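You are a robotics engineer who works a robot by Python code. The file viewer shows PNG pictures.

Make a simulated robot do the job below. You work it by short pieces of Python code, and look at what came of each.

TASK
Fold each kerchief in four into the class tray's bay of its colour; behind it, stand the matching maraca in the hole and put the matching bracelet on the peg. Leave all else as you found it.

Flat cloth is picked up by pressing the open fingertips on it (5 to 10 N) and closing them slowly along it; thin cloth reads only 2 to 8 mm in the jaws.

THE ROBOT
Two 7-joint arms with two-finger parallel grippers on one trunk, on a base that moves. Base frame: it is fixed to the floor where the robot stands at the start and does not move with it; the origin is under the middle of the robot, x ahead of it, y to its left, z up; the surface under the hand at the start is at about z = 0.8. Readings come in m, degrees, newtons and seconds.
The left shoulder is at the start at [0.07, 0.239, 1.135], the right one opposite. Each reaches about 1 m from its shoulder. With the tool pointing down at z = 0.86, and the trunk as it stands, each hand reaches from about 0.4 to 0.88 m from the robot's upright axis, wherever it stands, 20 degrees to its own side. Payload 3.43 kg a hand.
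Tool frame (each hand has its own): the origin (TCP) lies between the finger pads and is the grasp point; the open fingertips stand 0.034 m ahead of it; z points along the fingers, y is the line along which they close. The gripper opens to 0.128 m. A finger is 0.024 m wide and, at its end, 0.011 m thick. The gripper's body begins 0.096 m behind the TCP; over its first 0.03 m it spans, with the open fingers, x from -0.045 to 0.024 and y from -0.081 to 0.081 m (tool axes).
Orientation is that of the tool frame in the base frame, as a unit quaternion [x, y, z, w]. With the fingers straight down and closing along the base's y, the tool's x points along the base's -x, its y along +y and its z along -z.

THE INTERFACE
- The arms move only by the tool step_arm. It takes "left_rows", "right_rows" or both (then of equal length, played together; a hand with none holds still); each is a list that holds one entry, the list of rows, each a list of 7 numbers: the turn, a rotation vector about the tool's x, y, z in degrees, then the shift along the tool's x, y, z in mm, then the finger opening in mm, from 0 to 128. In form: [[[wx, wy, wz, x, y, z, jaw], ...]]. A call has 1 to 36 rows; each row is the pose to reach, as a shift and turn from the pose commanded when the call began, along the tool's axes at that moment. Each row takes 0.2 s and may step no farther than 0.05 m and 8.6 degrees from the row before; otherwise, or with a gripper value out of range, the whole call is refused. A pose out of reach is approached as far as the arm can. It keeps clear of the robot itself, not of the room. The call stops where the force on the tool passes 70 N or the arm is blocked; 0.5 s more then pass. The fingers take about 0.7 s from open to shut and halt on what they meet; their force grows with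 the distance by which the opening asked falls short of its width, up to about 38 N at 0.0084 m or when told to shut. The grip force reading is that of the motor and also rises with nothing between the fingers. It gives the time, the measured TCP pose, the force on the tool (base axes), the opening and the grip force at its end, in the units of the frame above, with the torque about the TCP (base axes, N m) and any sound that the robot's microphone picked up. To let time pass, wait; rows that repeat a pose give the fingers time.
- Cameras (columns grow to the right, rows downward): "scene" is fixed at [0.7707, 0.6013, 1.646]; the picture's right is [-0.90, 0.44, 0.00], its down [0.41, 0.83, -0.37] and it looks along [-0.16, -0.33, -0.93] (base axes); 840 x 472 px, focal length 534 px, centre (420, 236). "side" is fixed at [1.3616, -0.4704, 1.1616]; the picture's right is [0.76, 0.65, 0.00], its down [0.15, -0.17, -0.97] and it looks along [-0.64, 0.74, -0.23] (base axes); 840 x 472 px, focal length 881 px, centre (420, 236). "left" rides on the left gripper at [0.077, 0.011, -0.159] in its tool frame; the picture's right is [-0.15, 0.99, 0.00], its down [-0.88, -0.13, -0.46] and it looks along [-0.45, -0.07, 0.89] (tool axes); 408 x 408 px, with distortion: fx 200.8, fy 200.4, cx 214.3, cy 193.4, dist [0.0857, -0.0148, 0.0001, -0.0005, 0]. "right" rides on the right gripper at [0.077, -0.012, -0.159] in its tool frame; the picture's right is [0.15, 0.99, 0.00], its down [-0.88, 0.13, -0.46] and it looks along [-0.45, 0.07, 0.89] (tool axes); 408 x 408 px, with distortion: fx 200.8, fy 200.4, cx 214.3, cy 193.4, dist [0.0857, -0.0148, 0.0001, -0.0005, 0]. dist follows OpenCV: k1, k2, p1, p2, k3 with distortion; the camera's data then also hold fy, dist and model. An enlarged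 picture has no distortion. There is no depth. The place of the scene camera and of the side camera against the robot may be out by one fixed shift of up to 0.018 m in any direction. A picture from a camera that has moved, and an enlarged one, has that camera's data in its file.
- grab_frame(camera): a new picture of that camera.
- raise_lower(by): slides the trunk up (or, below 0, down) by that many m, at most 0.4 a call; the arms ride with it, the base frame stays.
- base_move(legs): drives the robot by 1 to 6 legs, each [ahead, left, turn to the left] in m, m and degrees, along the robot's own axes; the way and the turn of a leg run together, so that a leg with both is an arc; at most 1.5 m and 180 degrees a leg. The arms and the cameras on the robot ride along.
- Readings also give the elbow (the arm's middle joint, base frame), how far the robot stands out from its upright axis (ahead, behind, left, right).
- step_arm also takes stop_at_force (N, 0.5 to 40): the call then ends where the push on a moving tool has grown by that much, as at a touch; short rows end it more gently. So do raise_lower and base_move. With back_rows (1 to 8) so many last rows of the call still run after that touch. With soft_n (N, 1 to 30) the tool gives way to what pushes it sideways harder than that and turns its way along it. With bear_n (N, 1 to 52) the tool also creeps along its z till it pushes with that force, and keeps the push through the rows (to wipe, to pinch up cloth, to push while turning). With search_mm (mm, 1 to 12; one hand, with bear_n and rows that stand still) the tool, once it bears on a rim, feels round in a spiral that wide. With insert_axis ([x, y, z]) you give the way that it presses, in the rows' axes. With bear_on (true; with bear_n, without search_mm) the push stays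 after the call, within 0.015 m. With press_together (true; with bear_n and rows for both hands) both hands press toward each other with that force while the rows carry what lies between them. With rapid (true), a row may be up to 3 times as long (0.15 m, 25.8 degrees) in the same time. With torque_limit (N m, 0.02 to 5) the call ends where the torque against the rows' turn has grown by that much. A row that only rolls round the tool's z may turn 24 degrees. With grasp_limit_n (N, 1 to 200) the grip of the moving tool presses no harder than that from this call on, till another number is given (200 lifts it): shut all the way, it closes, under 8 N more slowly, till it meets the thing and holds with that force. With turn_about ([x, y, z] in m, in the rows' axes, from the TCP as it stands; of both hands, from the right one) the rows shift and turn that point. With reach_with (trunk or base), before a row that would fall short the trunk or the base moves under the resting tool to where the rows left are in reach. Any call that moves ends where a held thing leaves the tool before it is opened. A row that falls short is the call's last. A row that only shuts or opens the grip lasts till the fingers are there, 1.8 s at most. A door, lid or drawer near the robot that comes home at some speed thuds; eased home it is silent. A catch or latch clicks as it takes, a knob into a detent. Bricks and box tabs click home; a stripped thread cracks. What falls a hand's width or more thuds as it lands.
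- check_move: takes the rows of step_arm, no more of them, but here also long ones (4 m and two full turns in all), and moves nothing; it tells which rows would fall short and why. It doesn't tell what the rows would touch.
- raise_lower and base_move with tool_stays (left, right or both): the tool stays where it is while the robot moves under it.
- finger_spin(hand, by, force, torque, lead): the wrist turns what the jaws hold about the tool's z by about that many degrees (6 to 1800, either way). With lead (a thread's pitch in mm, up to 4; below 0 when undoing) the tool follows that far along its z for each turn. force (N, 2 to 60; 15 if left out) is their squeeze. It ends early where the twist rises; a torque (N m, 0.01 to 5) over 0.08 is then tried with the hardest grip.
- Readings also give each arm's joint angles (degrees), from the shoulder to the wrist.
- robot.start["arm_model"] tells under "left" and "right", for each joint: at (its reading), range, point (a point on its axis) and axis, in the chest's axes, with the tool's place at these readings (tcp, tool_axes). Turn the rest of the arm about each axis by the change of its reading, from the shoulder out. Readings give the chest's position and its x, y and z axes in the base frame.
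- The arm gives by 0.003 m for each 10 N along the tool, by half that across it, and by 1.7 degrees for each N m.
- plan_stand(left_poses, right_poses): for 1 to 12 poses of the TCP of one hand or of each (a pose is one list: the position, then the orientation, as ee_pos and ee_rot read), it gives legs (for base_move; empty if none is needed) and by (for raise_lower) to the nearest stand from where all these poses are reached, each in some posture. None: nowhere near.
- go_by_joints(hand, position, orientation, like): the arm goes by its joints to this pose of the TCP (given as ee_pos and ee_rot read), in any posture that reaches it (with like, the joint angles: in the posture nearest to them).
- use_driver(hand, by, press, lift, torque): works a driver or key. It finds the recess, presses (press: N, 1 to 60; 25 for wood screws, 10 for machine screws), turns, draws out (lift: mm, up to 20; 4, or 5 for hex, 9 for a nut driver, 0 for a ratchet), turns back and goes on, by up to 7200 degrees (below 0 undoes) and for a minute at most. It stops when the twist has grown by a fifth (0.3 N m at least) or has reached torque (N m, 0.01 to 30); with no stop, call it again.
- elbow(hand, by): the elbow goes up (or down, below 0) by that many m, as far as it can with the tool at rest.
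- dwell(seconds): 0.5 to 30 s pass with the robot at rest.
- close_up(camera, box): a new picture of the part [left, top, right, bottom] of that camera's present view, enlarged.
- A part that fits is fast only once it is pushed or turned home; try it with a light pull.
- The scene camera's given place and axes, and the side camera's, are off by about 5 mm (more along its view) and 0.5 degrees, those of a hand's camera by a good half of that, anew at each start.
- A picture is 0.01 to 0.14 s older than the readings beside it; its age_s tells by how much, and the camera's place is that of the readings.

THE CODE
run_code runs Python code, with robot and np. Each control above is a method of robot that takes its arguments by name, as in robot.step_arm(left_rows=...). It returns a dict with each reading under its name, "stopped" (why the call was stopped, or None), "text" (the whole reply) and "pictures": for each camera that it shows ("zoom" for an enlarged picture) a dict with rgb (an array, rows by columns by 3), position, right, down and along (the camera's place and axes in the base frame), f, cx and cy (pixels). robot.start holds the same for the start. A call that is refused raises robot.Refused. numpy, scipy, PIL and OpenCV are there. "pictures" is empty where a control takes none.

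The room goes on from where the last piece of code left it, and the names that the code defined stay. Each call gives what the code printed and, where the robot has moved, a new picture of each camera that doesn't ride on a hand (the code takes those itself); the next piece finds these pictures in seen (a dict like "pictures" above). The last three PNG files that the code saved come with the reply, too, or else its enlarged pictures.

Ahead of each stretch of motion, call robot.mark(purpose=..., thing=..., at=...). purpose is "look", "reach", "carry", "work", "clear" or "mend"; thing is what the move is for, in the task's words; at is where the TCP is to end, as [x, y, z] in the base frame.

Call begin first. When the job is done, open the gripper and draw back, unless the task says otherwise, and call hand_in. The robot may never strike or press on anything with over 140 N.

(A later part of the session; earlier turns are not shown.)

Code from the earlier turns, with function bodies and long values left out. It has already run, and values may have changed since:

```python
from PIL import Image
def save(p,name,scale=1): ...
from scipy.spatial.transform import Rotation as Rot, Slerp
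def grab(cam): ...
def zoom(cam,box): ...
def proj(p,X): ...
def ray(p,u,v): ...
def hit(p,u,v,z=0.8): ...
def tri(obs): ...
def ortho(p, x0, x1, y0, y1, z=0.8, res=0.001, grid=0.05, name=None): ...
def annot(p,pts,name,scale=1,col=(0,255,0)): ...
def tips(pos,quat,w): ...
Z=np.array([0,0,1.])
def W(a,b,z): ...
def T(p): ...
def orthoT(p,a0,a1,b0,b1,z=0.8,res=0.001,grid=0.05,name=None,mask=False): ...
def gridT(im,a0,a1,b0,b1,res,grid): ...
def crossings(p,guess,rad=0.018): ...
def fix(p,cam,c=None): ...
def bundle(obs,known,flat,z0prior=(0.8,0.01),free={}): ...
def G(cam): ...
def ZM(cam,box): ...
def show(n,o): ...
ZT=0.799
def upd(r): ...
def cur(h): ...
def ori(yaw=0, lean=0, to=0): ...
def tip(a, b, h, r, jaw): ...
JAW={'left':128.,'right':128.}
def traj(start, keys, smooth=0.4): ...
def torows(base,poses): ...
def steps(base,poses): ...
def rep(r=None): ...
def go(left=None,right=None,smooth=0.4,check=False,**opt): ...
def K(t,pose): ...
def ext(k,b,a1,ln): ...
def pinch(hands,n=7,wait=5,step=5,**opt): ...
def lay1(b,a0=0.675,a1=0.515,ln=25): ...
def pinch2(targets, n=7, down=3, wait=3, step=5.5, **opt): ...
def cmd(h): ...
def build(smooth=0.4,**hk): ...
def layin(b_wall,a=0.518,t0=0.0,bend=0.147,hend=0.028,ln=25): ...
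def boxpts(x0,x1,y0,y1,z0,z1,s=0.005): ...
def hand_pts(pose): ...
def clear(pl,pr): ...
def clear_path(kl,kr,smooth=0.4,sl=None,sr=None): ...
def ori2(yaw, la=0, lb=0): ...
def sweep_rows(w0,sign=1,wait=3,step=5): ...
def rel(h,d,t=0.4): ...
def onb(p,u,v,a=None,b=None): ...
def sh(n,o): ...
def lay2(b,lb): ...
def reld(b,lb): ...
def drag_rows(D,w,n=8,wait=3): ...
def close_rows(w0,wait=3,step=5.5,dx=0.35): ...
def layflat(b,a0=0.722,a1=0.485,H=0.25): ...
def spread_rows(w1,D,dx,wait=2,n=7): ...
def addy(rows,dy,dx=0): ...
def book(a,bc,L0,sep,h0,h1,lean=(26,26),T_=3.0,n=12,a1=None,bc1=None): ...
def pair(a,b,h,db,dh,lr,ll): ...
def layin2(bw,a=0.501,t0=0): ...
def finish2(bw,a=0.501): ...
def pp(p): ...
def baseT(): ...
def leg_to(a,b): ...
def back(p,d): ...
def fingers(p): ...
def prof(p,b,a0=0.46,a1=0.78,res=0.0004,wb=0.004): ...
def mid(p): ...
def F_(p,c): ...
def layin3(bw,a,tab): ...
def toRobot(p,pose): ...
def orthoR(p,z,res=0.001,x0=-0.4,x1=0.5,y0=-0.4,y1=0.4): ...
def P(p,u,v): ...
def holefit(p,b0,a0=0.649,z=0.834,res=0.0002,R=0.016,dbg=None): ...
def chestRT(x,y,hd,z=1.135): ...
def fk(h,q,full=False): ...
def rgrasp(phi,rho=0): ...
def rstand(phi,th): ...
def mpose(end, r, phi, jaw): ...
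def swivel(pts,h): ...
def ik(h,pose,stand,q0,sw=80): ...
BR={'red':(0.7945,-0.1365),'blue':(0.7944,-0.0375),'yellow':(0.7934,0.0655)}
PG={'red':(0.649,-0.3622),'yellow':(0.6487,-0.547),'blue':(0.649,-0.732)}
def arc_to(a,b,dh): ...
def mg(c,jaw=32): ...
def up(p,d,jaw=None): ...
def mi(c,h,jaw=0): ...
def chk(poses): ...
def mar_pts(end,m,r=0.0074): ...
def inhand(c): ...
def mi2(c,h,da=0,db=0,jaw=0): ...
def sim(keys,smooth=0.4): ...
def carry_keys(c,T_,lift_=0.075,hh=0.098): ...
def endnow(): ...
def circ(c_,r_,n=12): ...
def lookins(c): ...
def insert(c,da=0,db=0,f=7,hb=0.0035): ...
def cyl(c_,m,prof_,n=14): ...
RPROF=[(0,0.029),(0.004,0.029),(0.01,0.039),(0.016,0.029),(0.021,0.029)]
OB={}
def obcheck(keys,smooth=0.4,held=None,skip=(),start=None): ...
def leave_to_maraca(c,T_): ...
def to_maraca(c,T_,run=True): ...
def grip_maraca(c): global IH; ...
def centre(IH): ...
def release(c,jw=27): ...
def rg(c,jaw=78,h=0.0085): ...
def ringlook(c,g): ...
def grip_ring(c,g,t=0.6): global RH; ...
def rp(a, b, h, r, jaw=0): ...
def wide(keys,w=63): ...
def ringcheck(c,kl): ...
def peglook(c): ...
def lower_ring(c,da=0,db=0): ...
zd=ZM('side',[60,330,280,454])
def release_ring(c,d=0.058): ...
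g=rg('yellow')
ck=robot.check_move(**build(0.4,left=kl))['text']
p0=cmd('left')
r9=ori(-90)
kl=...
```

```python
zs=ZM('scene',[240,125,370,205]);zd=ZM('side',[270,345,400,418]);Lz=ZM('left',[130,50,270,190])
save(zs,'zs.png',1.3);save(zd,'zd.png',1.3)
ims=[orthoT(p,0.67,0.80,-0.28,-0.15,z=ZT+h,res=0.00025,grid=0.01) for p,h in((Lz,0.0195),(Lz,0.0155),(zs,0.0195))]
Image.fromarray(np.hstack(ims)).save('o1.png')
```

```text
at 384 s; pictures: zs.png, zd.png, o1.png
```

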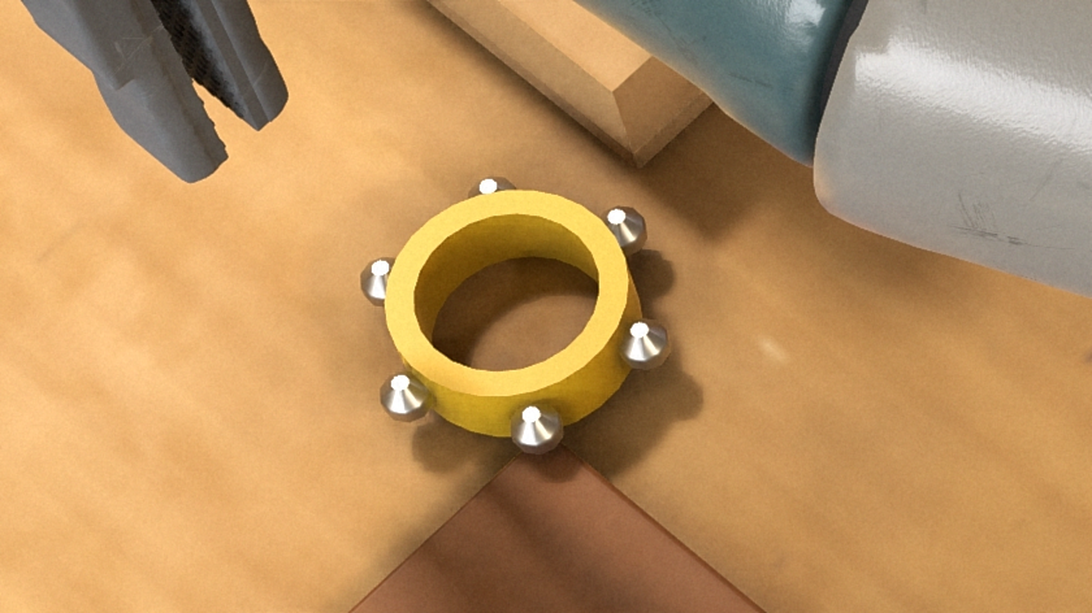

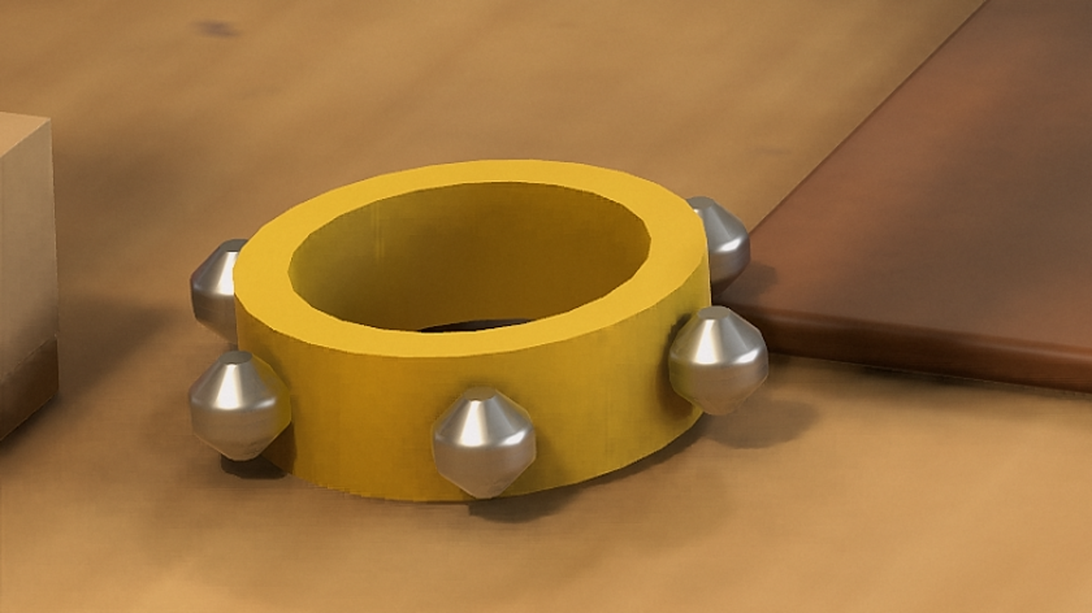

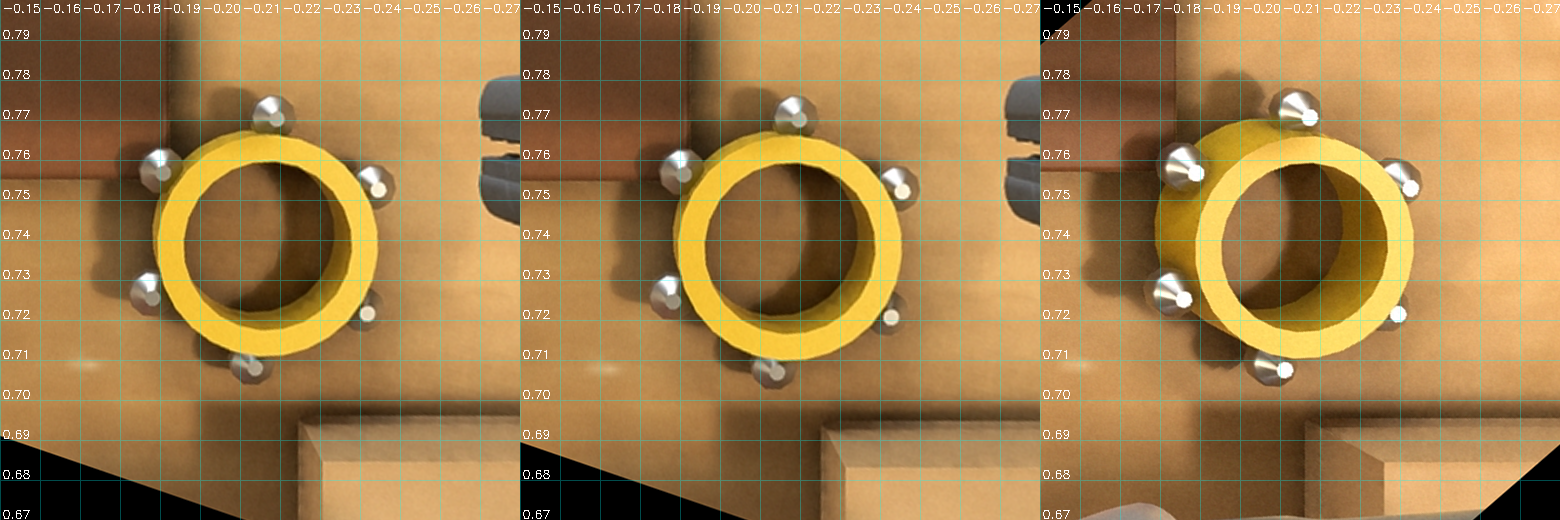

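```python
def fromO(u,v): return proj(Lz,W(0.80-v*0.00025,-0.15-u*0.00025,ZT+0.0195))[0]
k=1/1.3
obs={'-65':((380,268),(483,393),(378,190)),'-5':((400,382),(716,311),(277,119)),'55':((531,414),(700,201),(163,173)),'115':((639,330),None,(152,298)),'175':((616,216),(235,244),(255,368)),'235':((488,186),(235,355),(367,314))}
Bp={}
for n,(s_,d_,o_) in obs.items():
    ob=[(zs,s_[0]*k,s_[1]*k),(Lz,*fromO(*o_))]+([(zd,d_[0]*k,d_[1]*k)] if d_ else [])
    Bp[n]=sh(n,ob)
Q=np.array(list(Bp.values()));ctr=Q.mean(0);nrm=np.linalg.svd(Q-ctr)[2][2];nrm*=np.sign(nrm[2]);print(ctr.round(4),nrm.round(3))
d=Bp['115']-Bp['-65'];print(np.degrees(np.arctan2(d[1],d[0])),np.linalg.norm(d),d[2]);rep()
```

```text
-65 [ 0.7523 -0.245   0.0162] [0.0003, 0.0003, 0.0004]
-5 [ 0.7703 -0.219   0.018 ] [0.0004, 0.0005, 0.0005]
55 [ 0.7567 -0.1902  0.0188] [0.0006, 0.0006, 0.0004]
115 [ 0.7244 -0.1881  0.0159] [0.0003, 0.0003]
175 [ 0.7067 -0.2138  0.0161] [0.0005, 0.0005, 0.0001]
235 [ 0.7204 -0.2424  0.0154] [0.0003, 0.0003, 0.0001]
[ 0.7385 -0.2164  0.0168] [-0.041 -0.025  0.999]
116.0693807013935 0.06338452162155492 -0.00024934047084368416
left tip a,b,h [ 0.7669 -0.2592  0.0853] w 44.8 gf 0.1 F [0.7, 0.5, 0.5] J [79.1, 63.9, -71.6, 100.4, 86.5, -99.0, -9.0] elb [0.599, 0.327, 1.104]
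right tip a,b,h [ 0.1977 -0.7568  0.1257] w 30.2 gf 0.1 F [-0.3, -0.6, -1.6] J [98.9, 67.4, -95.8, 108.8, -66.0, 75.6, 36.0] elb [0.106, -0.803, 1.162]
t 381.5 base [0.1028, -0.1283, -22.5] chest [0.1058, -0.1289, 1.1349] stopped stopped in row 11 (left hand): the held thing left the tool; the commanded pose is now the measured one
at 384 s; pictures: none, as the robot has not moved
```

```python
JAW['left']=45.
ry=ori(-154);nW=W(*nrm);rb=W(ctr[0],ctr[1],ZT+ctr[2])-nW*0.0158
OB['ring yellow']=cyl(rb,nW,RPROF)
g=tip(ctr[0]+0.0002,ctr[1]+0.0001,0.0032,ry,92)
kl=[K(1.3,(g[0]+W(0.003,-0.004,0.055),Rot.from_rotvec(Z*np.radians(6))*ry,92)),K(1.6,back(g,0.032))]
obcheck(kl+[K(2.2,g)]);ck=robot.check_move(**build(0.4,left=kl))['text'];print(ck)
if 'every row' in ck:
    robot.mark(purpose='mend',thing='yellow bracelet',at=[float(x) for x in g[0]])
    go(left=kl)
    Lz=ZM('left',[110,100,320,310]);gg=(g[0]+Z*0.0076,g[1],74.4)
    annot(Lz,np.vstack([fingers(gg),[gg[0]+ry.apply([0,s_*0.0372,0.034]) for s_ in(1,-1)]]),'l.png',2)
```

```text
[((0.009, 13.0), ('fing', 'ring yellow')), ((0.035, 5.3), ('fing', 'tray'))]
left rows 10 max step 0.011 m 8.9 deg
every row is in reach
left rows 10 max step 0.011 m 8.9 deg
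Traceback (most recent call last):
  File "code156", line 9, in <module>
    go(left=kl)
    ~~^^^^^^^^^
  File "code11", line 60, in go
    r=upd(robot.step_arm(**kw,**opt))
          ~~~~~~~~~~~~~~^^^^^^^^^^^^
Refused: row 3 steps farther than a row can; nothing moved
at 384 s; pictures: scene, side
```

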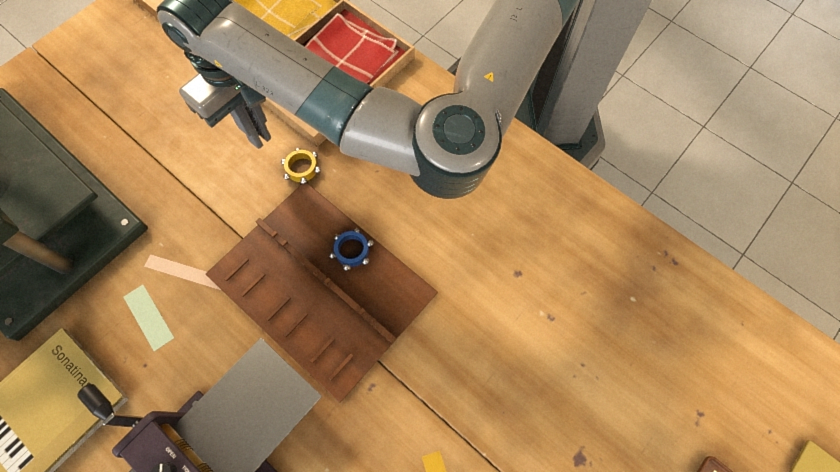

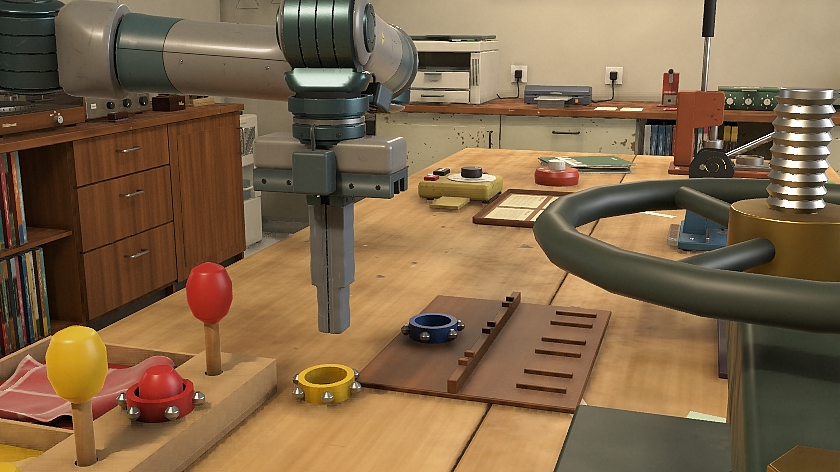

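```python
JAW['left']=10.
kl=[K(1.45,(g[0]+W(0.003,-0.004,0.055),Rot.from_rotvec(Z*np.radians(6))*ry,92)),K(1.8,back(g,0.032))]
robot.mark(purpose='mend',thing='yellow bracelet',at=[float(x) for x in g[0]])
go(left=kl)
Lz=ZM('left',[110,100,320,310]);gg=(g[0]+Z*0.0076,g[1],74.4)
annot(Lz,np.vstack([fingers(gg),[gg[0]+ry.apply([0,s_*0.0372,0.034]) for s_ in(1,-1)]]),'l.png',2)
```

```text
left rows 11 max step 0.010 m 8.0 deg
left tip a,b,h [ 0.7392 -0.2161  0.0349] w 92.2 gf 0.0 F [0.3, -0.3, 0.5] J [73.3, 70.4, -73.6, 108.7, 84.7, -92.5, -71.0] elb [0.565, 0.365, 1.095]
right tip a,b,h [ 0.1978 -0.7566  0.1255] w 30.2 gf 0.1 F [-0.5, -0.5, -1.5] J [98.8, 67.4, -95.8, 108.8, -66.1, 75.5, 36.0] elb [0.106, -0.803, 1.163]
t 386.8 base [0.1028, -0.1283, -22.5] chest [0.1056, -0.1287, 1.1358] stopped None
{"left joints allow a turn about the tool's z of": [100.0, -240.0]}
at 387 s; pictures: scene, side, l.png
```

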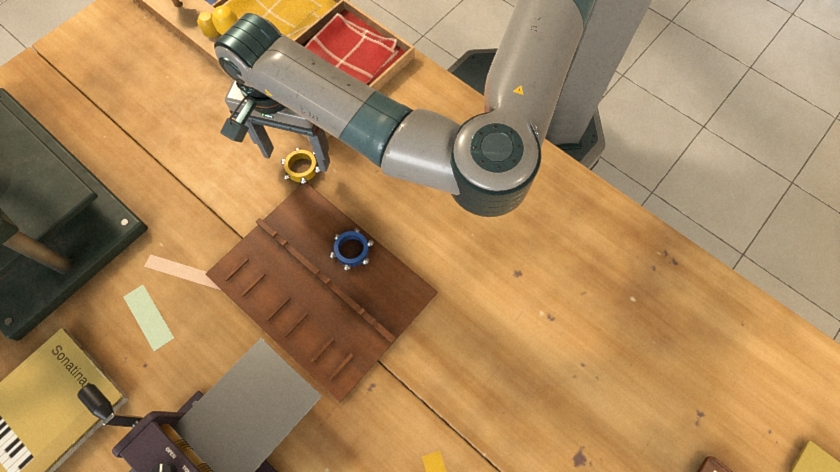

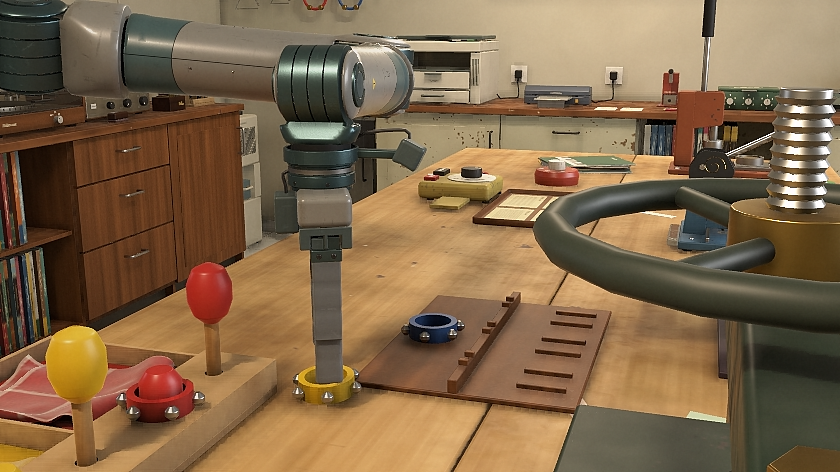

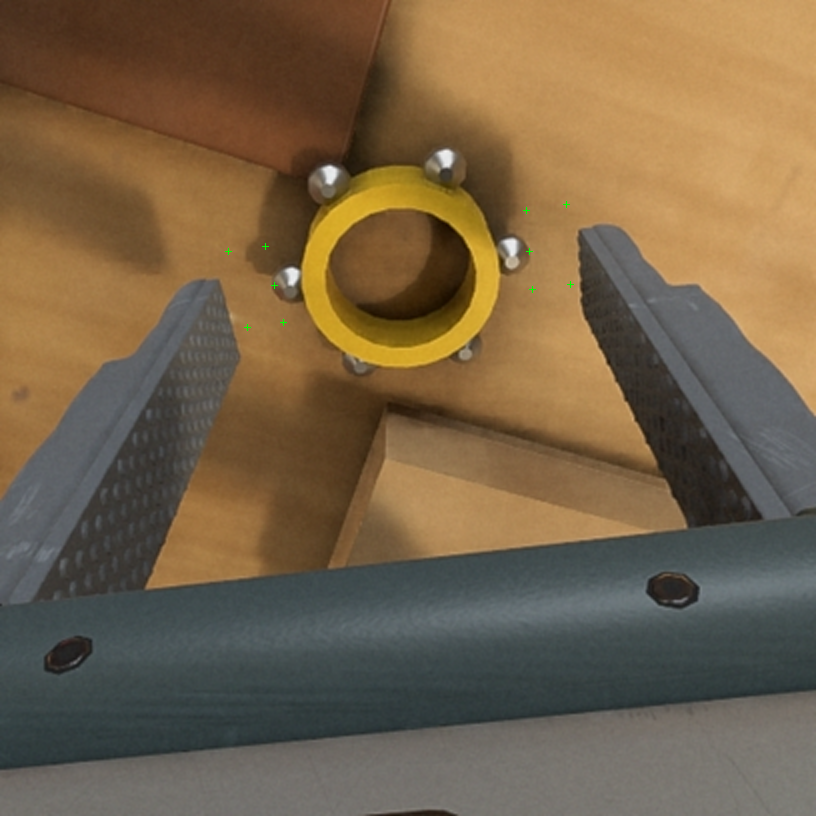

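```python
robot.mark(purpose='mend',thing='yellow bracelet',at=[float(x) for x in g[0]])
go(left=[K(0.6,(g[0],g[1],90)),K(0.8,(g[0],g[1],82)),K(1.0,(g[0],g[1],0))],smooth=0.2,grasp_limit_n=24)
p,r,_=cur('left');e=r.inv().apply(rb-p);e[1]=0;m_=r.inv().apply(nW);m_[1]=0;RH=(e,m_/np.linalg.norm(m_));print(RH)
def heldlook(n):
    p,r,_=cur('left');e=p+r.apply(RH[0]);m_=r.apply(RH[1])
    Lz=ZM('left',[110,100,320,310]);annot(Lz,[e+m_*0.0195+0.0275*(np.cos(t)*r.apply([0,1,0])+np.sin(t)*np.cross(m_,r.apply([0,1,0]))) for t in np.linspace(0,6.283,12,endpoint=False)],n,2)
heldlook('l0.png')
if 68<cur('left')[2]<78:
    robot.mark(purpose='carry',thing='yellow bracelet',at=[float(x) for x in rp(*PG['yellow'],0.034,r9)[0]])
    go(left=[K(0.6,up(cmd('left'),0.035))],smooth=0.2)
    heldlook('l.png');zd=ZM('side',[260,320,400,399]);save(zd,'zd.png',1.3)
```

```text
left rows 6 max step 0.011 m 0.1 deg
left tip a,b,h [ 0.738  -0.2161  0.003 ] w 74.6 gf 22.7 F [0.6, -0.1, 0.6] J [69.9, 70.4, -74.4, 108.2, 82.8, -88.5, -71.4] elb [0.563, 0.366, 1.085]
right tip a,b,h [ 0.1978 -0.7566  0.1256] w 30.2 gf 0.1 F [-0.7, -1.0, -1.2] J [98.8, 67.4, -95.8, 108.8, -66.1, 75.5, 36.0] elb [0.106, -0.803, 1.163]
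t 389.0 base [0.1028, -0.1283, -22.5] chest [0.1056, -0.1287, 1.1358] stopped None
{'left_mean force': [0.51, 0.22, 0.63], 'right_mean force': [-0.59, -0.59, -1.37], "left joints allow a turn about the tool's z of": [100.0, -240.0]}
(array([0.00104321, 0.        , 0.03602763]), array([-0.05378022,  0.        , -0.9985528 ]))
left rows 4 max step 0.012 m 0.0 deg
left tip a,b,h [ 0.7379 -0.2163  0.0382] w 74.6 gf 22.1 F [-0.1, -0.3, -0.1] J [72.7, 70.6, -72.4, 108.9, 85.2, -92.6, -71.1] elb [0.564, 0.367, 1.095]
right tip a,b,h [ 0.1977 -0.7567  0.1256] w 30.2 gf 0.0 F [-0.7, -0.4, -1.4] J [98.8, 67.4, -95.8, 108.8, -66.1, 75.5, 36.0] elb [0.106, -0.803, 1.163]
t 390.3 base [0.1028, -0.1283, -22.5] chest [0.1056, -0.1287, 1.1358] stopped None
{"left joints allow a turn about the tool's z of": [100.0, -240.0]}
at 390 s; pictures: scene, side, l0.png, l.png, zd.png
```

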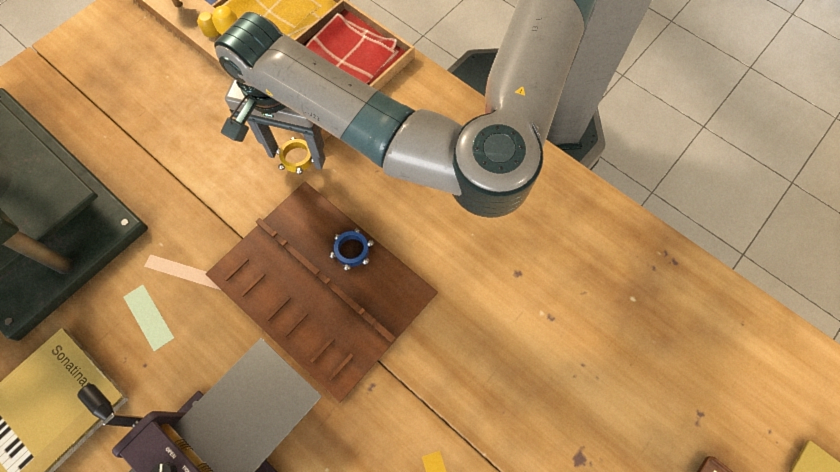

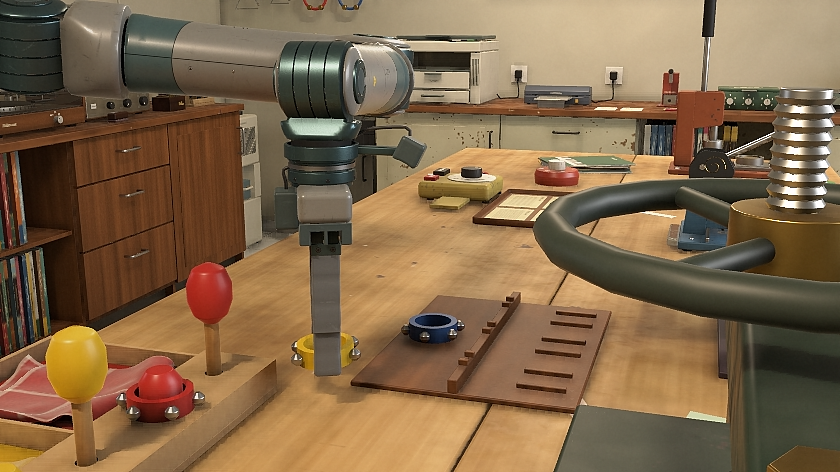

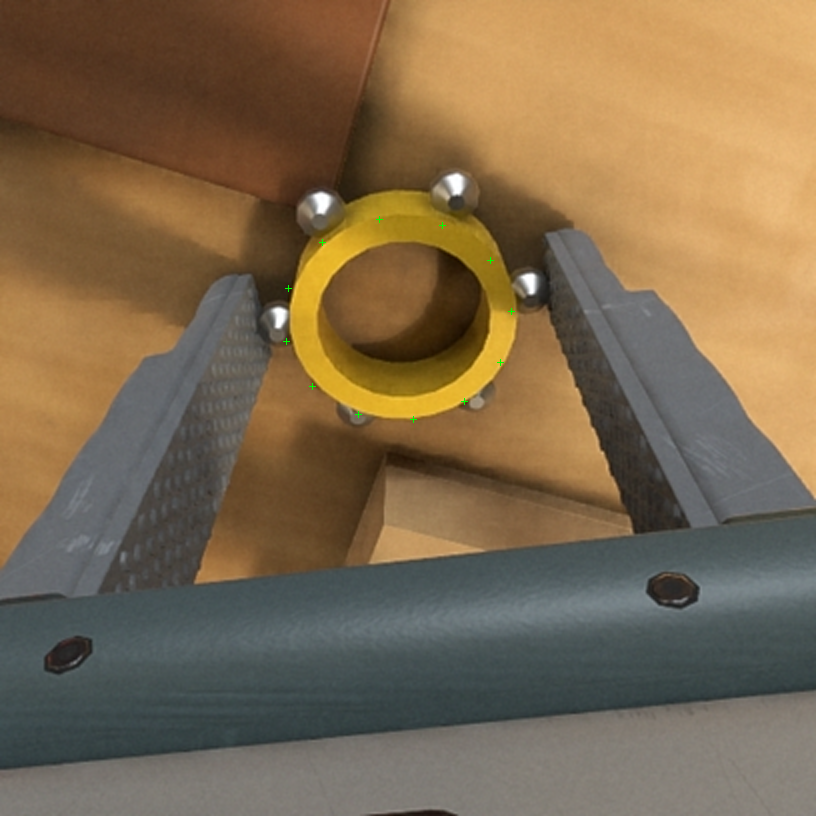

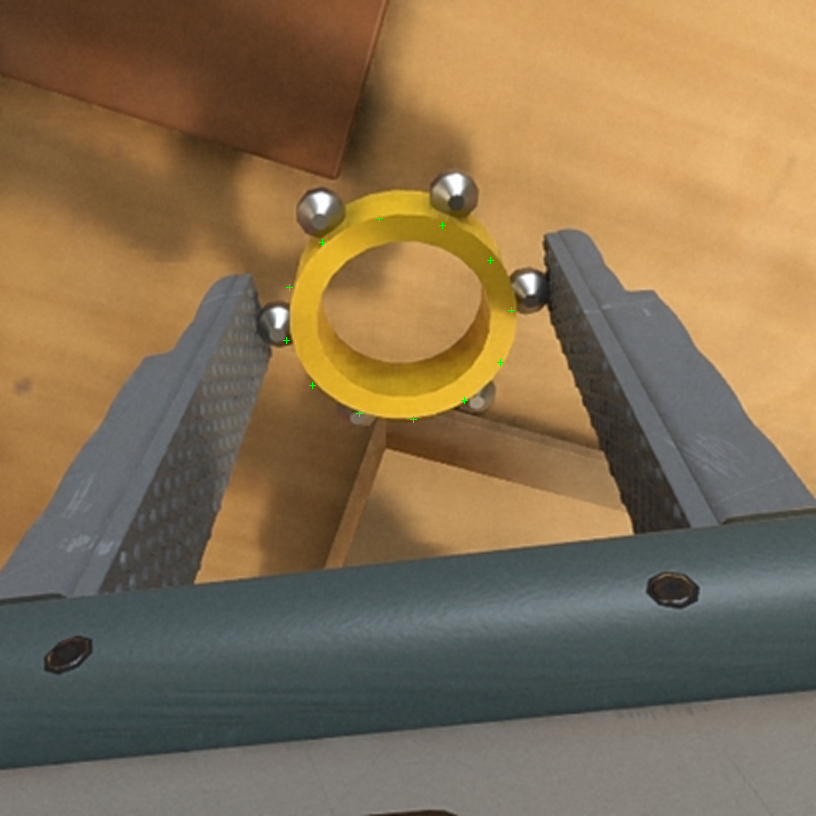

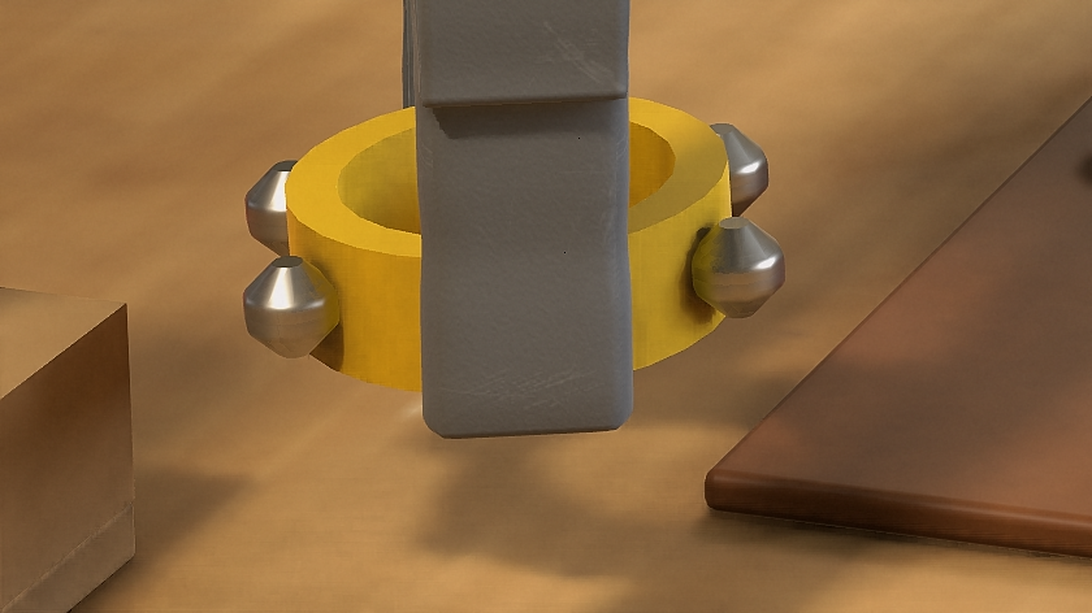

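```python
def ringcheck(c,kl,w=75):
    s0=cmd('left');obcheck(wide(kl,w),held=cyl(RH[0],RH[1],RPROF),skip=('ring '+c,),start=(s0[0],s0[1],w))
    ck=robot.check_move(**build(0.4,left=kl))['text'];print(ck);return 'every row' in ck
kl=[K(0.5,rp(0.748,-0.26,0.072,ori(-146))),K(1.55,rp(0.757,-0.45,0.092,ori(-116))),K(2.1,rp(0.727,-0.54,0.092,ori(-102))),K(2.7,rp(*PG['yellow'],0.088,ori(-95))),K(2.85,rp(*PG['yellow'],0.082,ori(-95)))]
if ringcheck('yellow',kl):
    robot.mark(purpose='carry',thing='yellow bracelet',at=[float(x) for x in rp(*PG['yellow'],0.034,ori(-95))[0]])
    go(left=kl);Lz=peglook('yellow')
```

```text
[((0.015, 0.3), ('held', 'tray')), ((0.016, 13.3), ('held', 'peg yellow')), ((0.019, 13.0), ('fing', 'peg yellow')), ((0.022, 10.7), ('fing', 'mar yellow')), ((0.027, 14.3), ('held', 'mar yellow')), ((0.031, 1.7), ('fing', 'tray')), ((0.033, 5.0), ('fing', 'mar red'))]
left rows 17 max step 0.036 m 5.7 deg
every row is in reach
left rows 17 max step 0.036 m 5.7 deg
left tip a,b,h [ 0.6473 -0.5486  0.0836] w 74.6 gf 22.6 F [0.0, -1.0, 0.1] J [82.3, 27.6, -73.5, 82.1, 80.9, -98.8, 2.7] elb [0.686, 0.074, 1.092]
right tip a,b,h [ 0.197  -0.7574  0.1252] w 30.2 gf 0.0 F [-0.7, -0.3, -1.2] J [98.9, 67.5, -95.8, 109.0, -66.1, 75.6, 36.1] elb [0.105, -0.803, 1.162]
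t 394.4 base [0.1029, -0.1283, -22.5] chest [0.1061, -0.1303, 1.1353] stopped None
{"left joints allow a turn about the tool's z of": [170.0, -170.0]}
ring [ 0.6474 -0.5477  0.0816]
at 394 s; pictures: scene, side, l.png, zs.png
```

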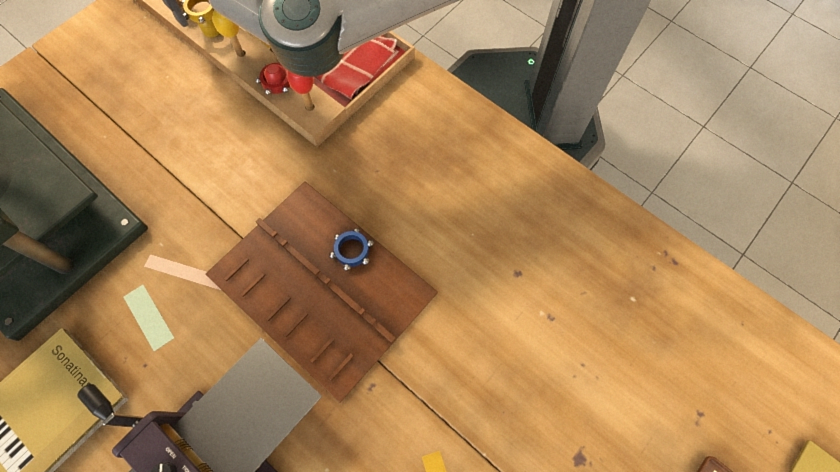

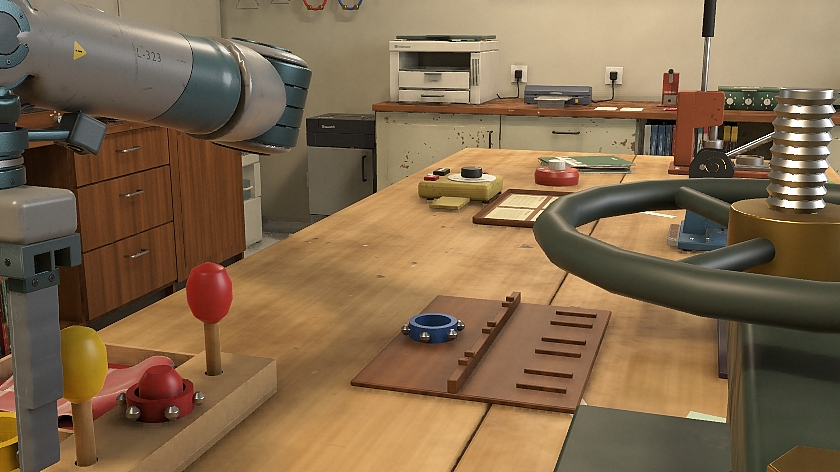

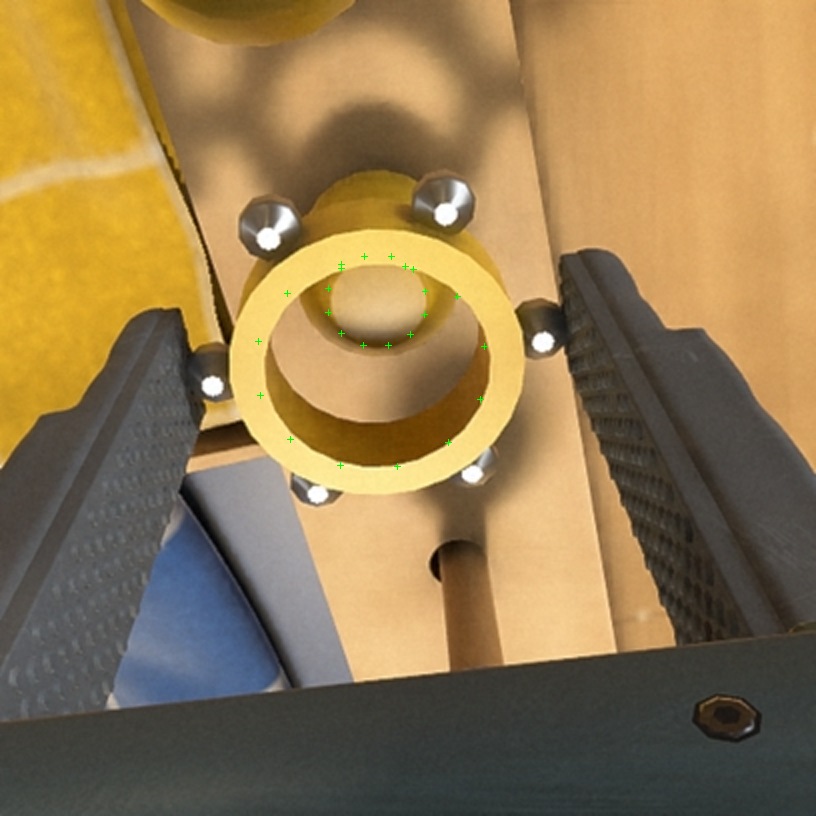

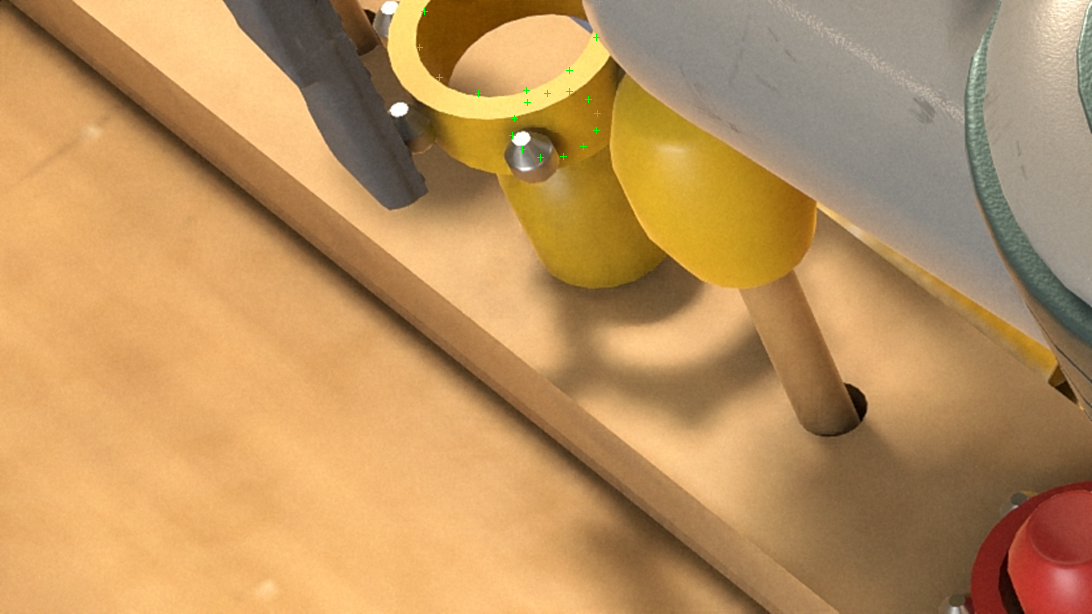

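```python
lower_ring('yellow',-0.0008,0.0003)
save(ZM('left',[130,100,310,280]),'l.png',1.8);zs=ZM('scene',[140,0,280,79]);save(zs,'zs.png',1.3)
```

```text
left rows 11 max step 0.005 m 0.0 deg
left tip a,b,h [ 0.6494 -0.5469  0.0374] w 74.6 gf 22.9 F [0.4, -0.9, 0.9] J [78.5, 27.9, -74.4, 82.0, 78.0, -95.6, 2.0] elb [0.682, 0.078, 1.066]
right tip a,b,h [ 0.1972 -0.7574  0.125 ] w 30.2 gf 0.1 F [-0.6, 0.1, -1.0] J [98.9, 67.5, -95.8, 108.9, -66.1, 75.6, 36.1] elb [0.106, -0.803, 1.162]
t 397.3 base [0.1028, -0.1283, -22.5] chest [0.106, -0.1303, 1.1352] stopped stopped in row 11 (left hand): the force on the tool changed by as much as was asked; the commanded pose now lies on the row's line, as far along as the tool got
{"left joints allow a turn about the tool's z of": [170.0, -180.0], 'stopped in row 11 (left hand)': "the force on the tool changed by as much as was asked; the commanded pose now lies on the row's line, as far along as the tool got"}
ring [ 0.6495 -0.546   0.0354]
at 397 s; pictures: scene, side, l.png, zs.png
```

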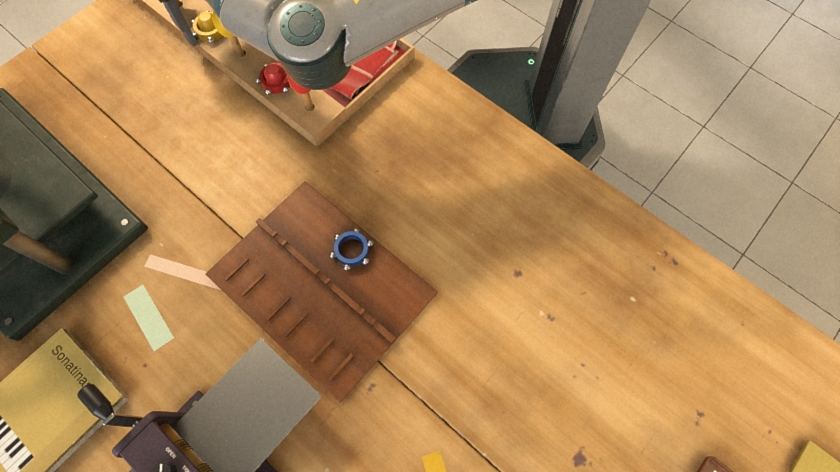

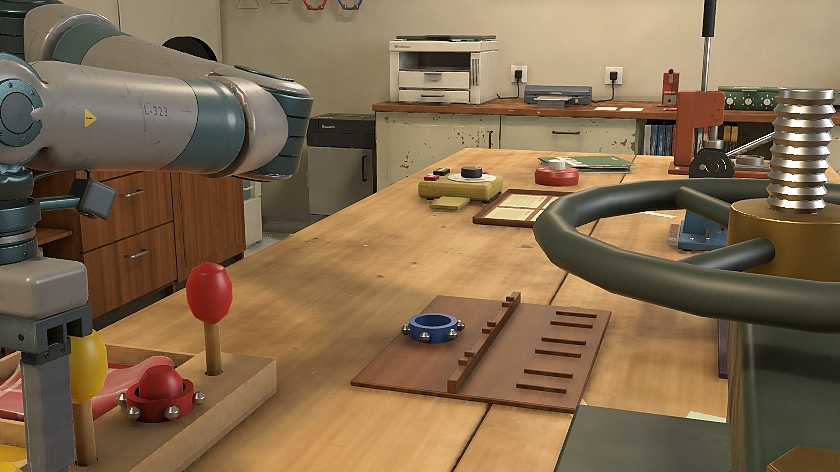

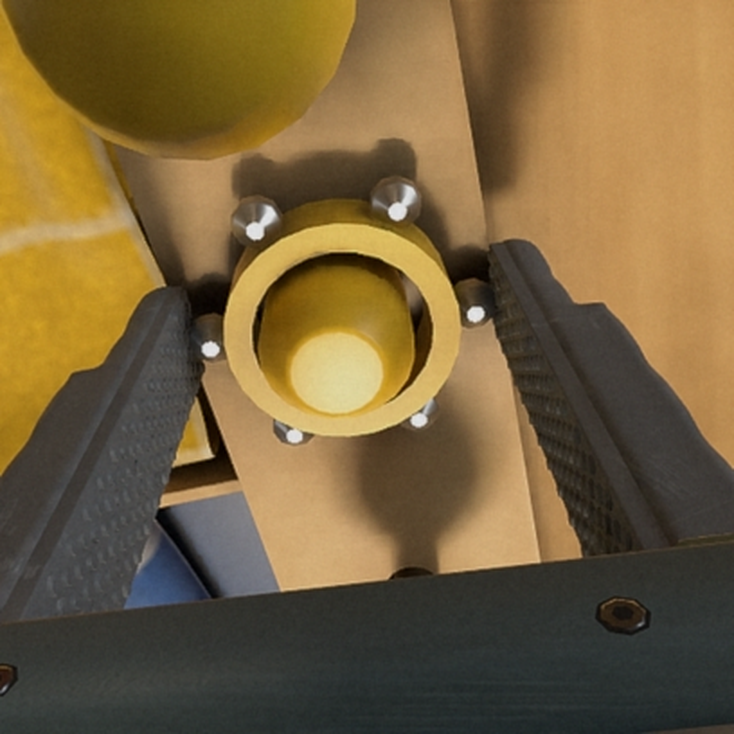

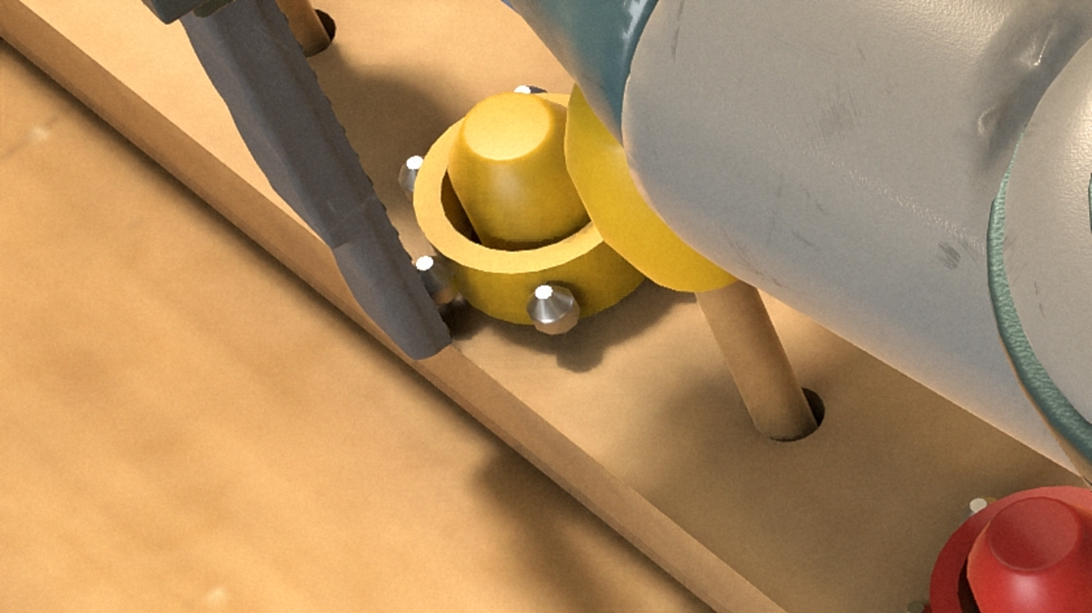

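```python
def release_ring(c,d=0.058,jw=88):
    p0=cmd('left');o=(p0[0]+Z*0.0005,p0[1],jw);JAW['left']=jw-6.
    OB['ring '+c]=cyl(W(*PG[c],ZT+0.034),Z,RPROF)
    kl=[K(0.1,o),K(0.35,o),K(0.85,back(o,d))]
    robot.mark(purpose='clear',thing=c+' bracelet',at=[float(x) for x in kl[-1][1]])
    go(left=kl,smooth=0.15)
release_ring('yellow')
zs=ZM('scene',[300,220,400,276]);zd=ZM('side',[385,300,485,356]);save(zs,'zs.png',1.3);save(zd,'zd.png',1.3)
for ln,yw in((10,-60),(12,-60),(12,-75)):
    rB=ori(-60,ln,120);bell=W(*BR['blue'],ZT+0.0152);dd=(0.0152-0.007-0.012*np.sin(np.radians(ln)))/np.cos(np.radians(ln))
    g=(bell+rB.apply([0,0,dd-0.034]),rB,92);RH=(rB.inv().apply(W(*BR['blue'],ZT+0.005)-g[0]),rB.inv().apply(Z))
    rE=ori(yw,ln,180+yw);print(ln,yw,'contact from tip %.4f'%dd)
    chk([up(g,0.05),g,up(g,0.1),rp(*PG['blue'],0.16,rE),rp(*PG['blue'],0.08,rE),rp(*PG['blue'],0.031,rE)])
    obcheck([K(1,rp(*PG['blue'],0.034,rE,75)),K(1.2,rp(*PG['blue'],0.034,rE,88)),K(2,up(rp(*PG['blue'],0.034,rE,88),0.06))],0.1,start=rp(*PG['blue'],0.16,rE,75),held=None)
    a0,b0,hd=baseT();print(ik('left',rp(*PG['blue'],0.16,rE),(a0,b0,hd-23,1.135),np.array([90,0,-100,50,90,-80,20.]))[0].round(0))
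```

```text
left rows 5 max step 0.023 m 0.0 deg
left tip a,b,h [ 0.6491 -0.5437  0.0957] w 87.5 gf 0.0 F [0.2, -0.1, -0.9] J [82.6, 28.0, -72.1, 82.7, 80.9, -100.5, 2.7] elb [0.686, 0.0771, 1.095]
right tip a,b,h [ 0.197  -0.7574  0.1252] w 30.2 gf 0.1 F [-0.7, 0.1, -1.0] J [98.9, 67.5, -95.8, 109.0, -66.1, 75.6, 36.1] elb [0.105, -0.803, 1.162]
t 399.2 base [0.1028, -0.1283, -22.5] chest [0.1061, -0.1303, 1.1353] stopped None
{"left joints allow a turn about the tool's z of": [170.0, -170.0]}
10 -60 contact from tip 0.0062
every row is in reach
[((0.0, 6.0), ('fing', 'tray')), ((0.02, 5.0), ('fing', 'peg blue')), ((0.026, 6.0), ('fing', 'mar blue')), ((0.028, 6.0), ('body', 'mar blue'))]
[100.  -0. -98.  34.  98. -84.  20.]
12 -60 contact from tip 0.0058
every row is in reach
[((0.0, 6.0), ('fing', 'tray')), ((0.02, 5.0), ('fing', 'peg blue')), ((0.023, 5.7), ('fing', 'mar blue')), ((0.025, 6.0), ('body', 'mar blue'))]
[100.   2. -98.  40.  97. -82.  23.]
12 -75 contact from tip 0.0058
every row is in reach
[((0.001, 6.0), ('fing', 'tray')), ((0.02, 5.0), ('fing', 'peg blue')), ((0.03, 6.0), ('body', 'mar blue')), ((0.035, 6.0), ('fing', 'mar blue'))]
[100.   3. -98.  39. 101. -81.   6.]
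at 399 s; pictures: scene, side, zs.png, zd.png
```

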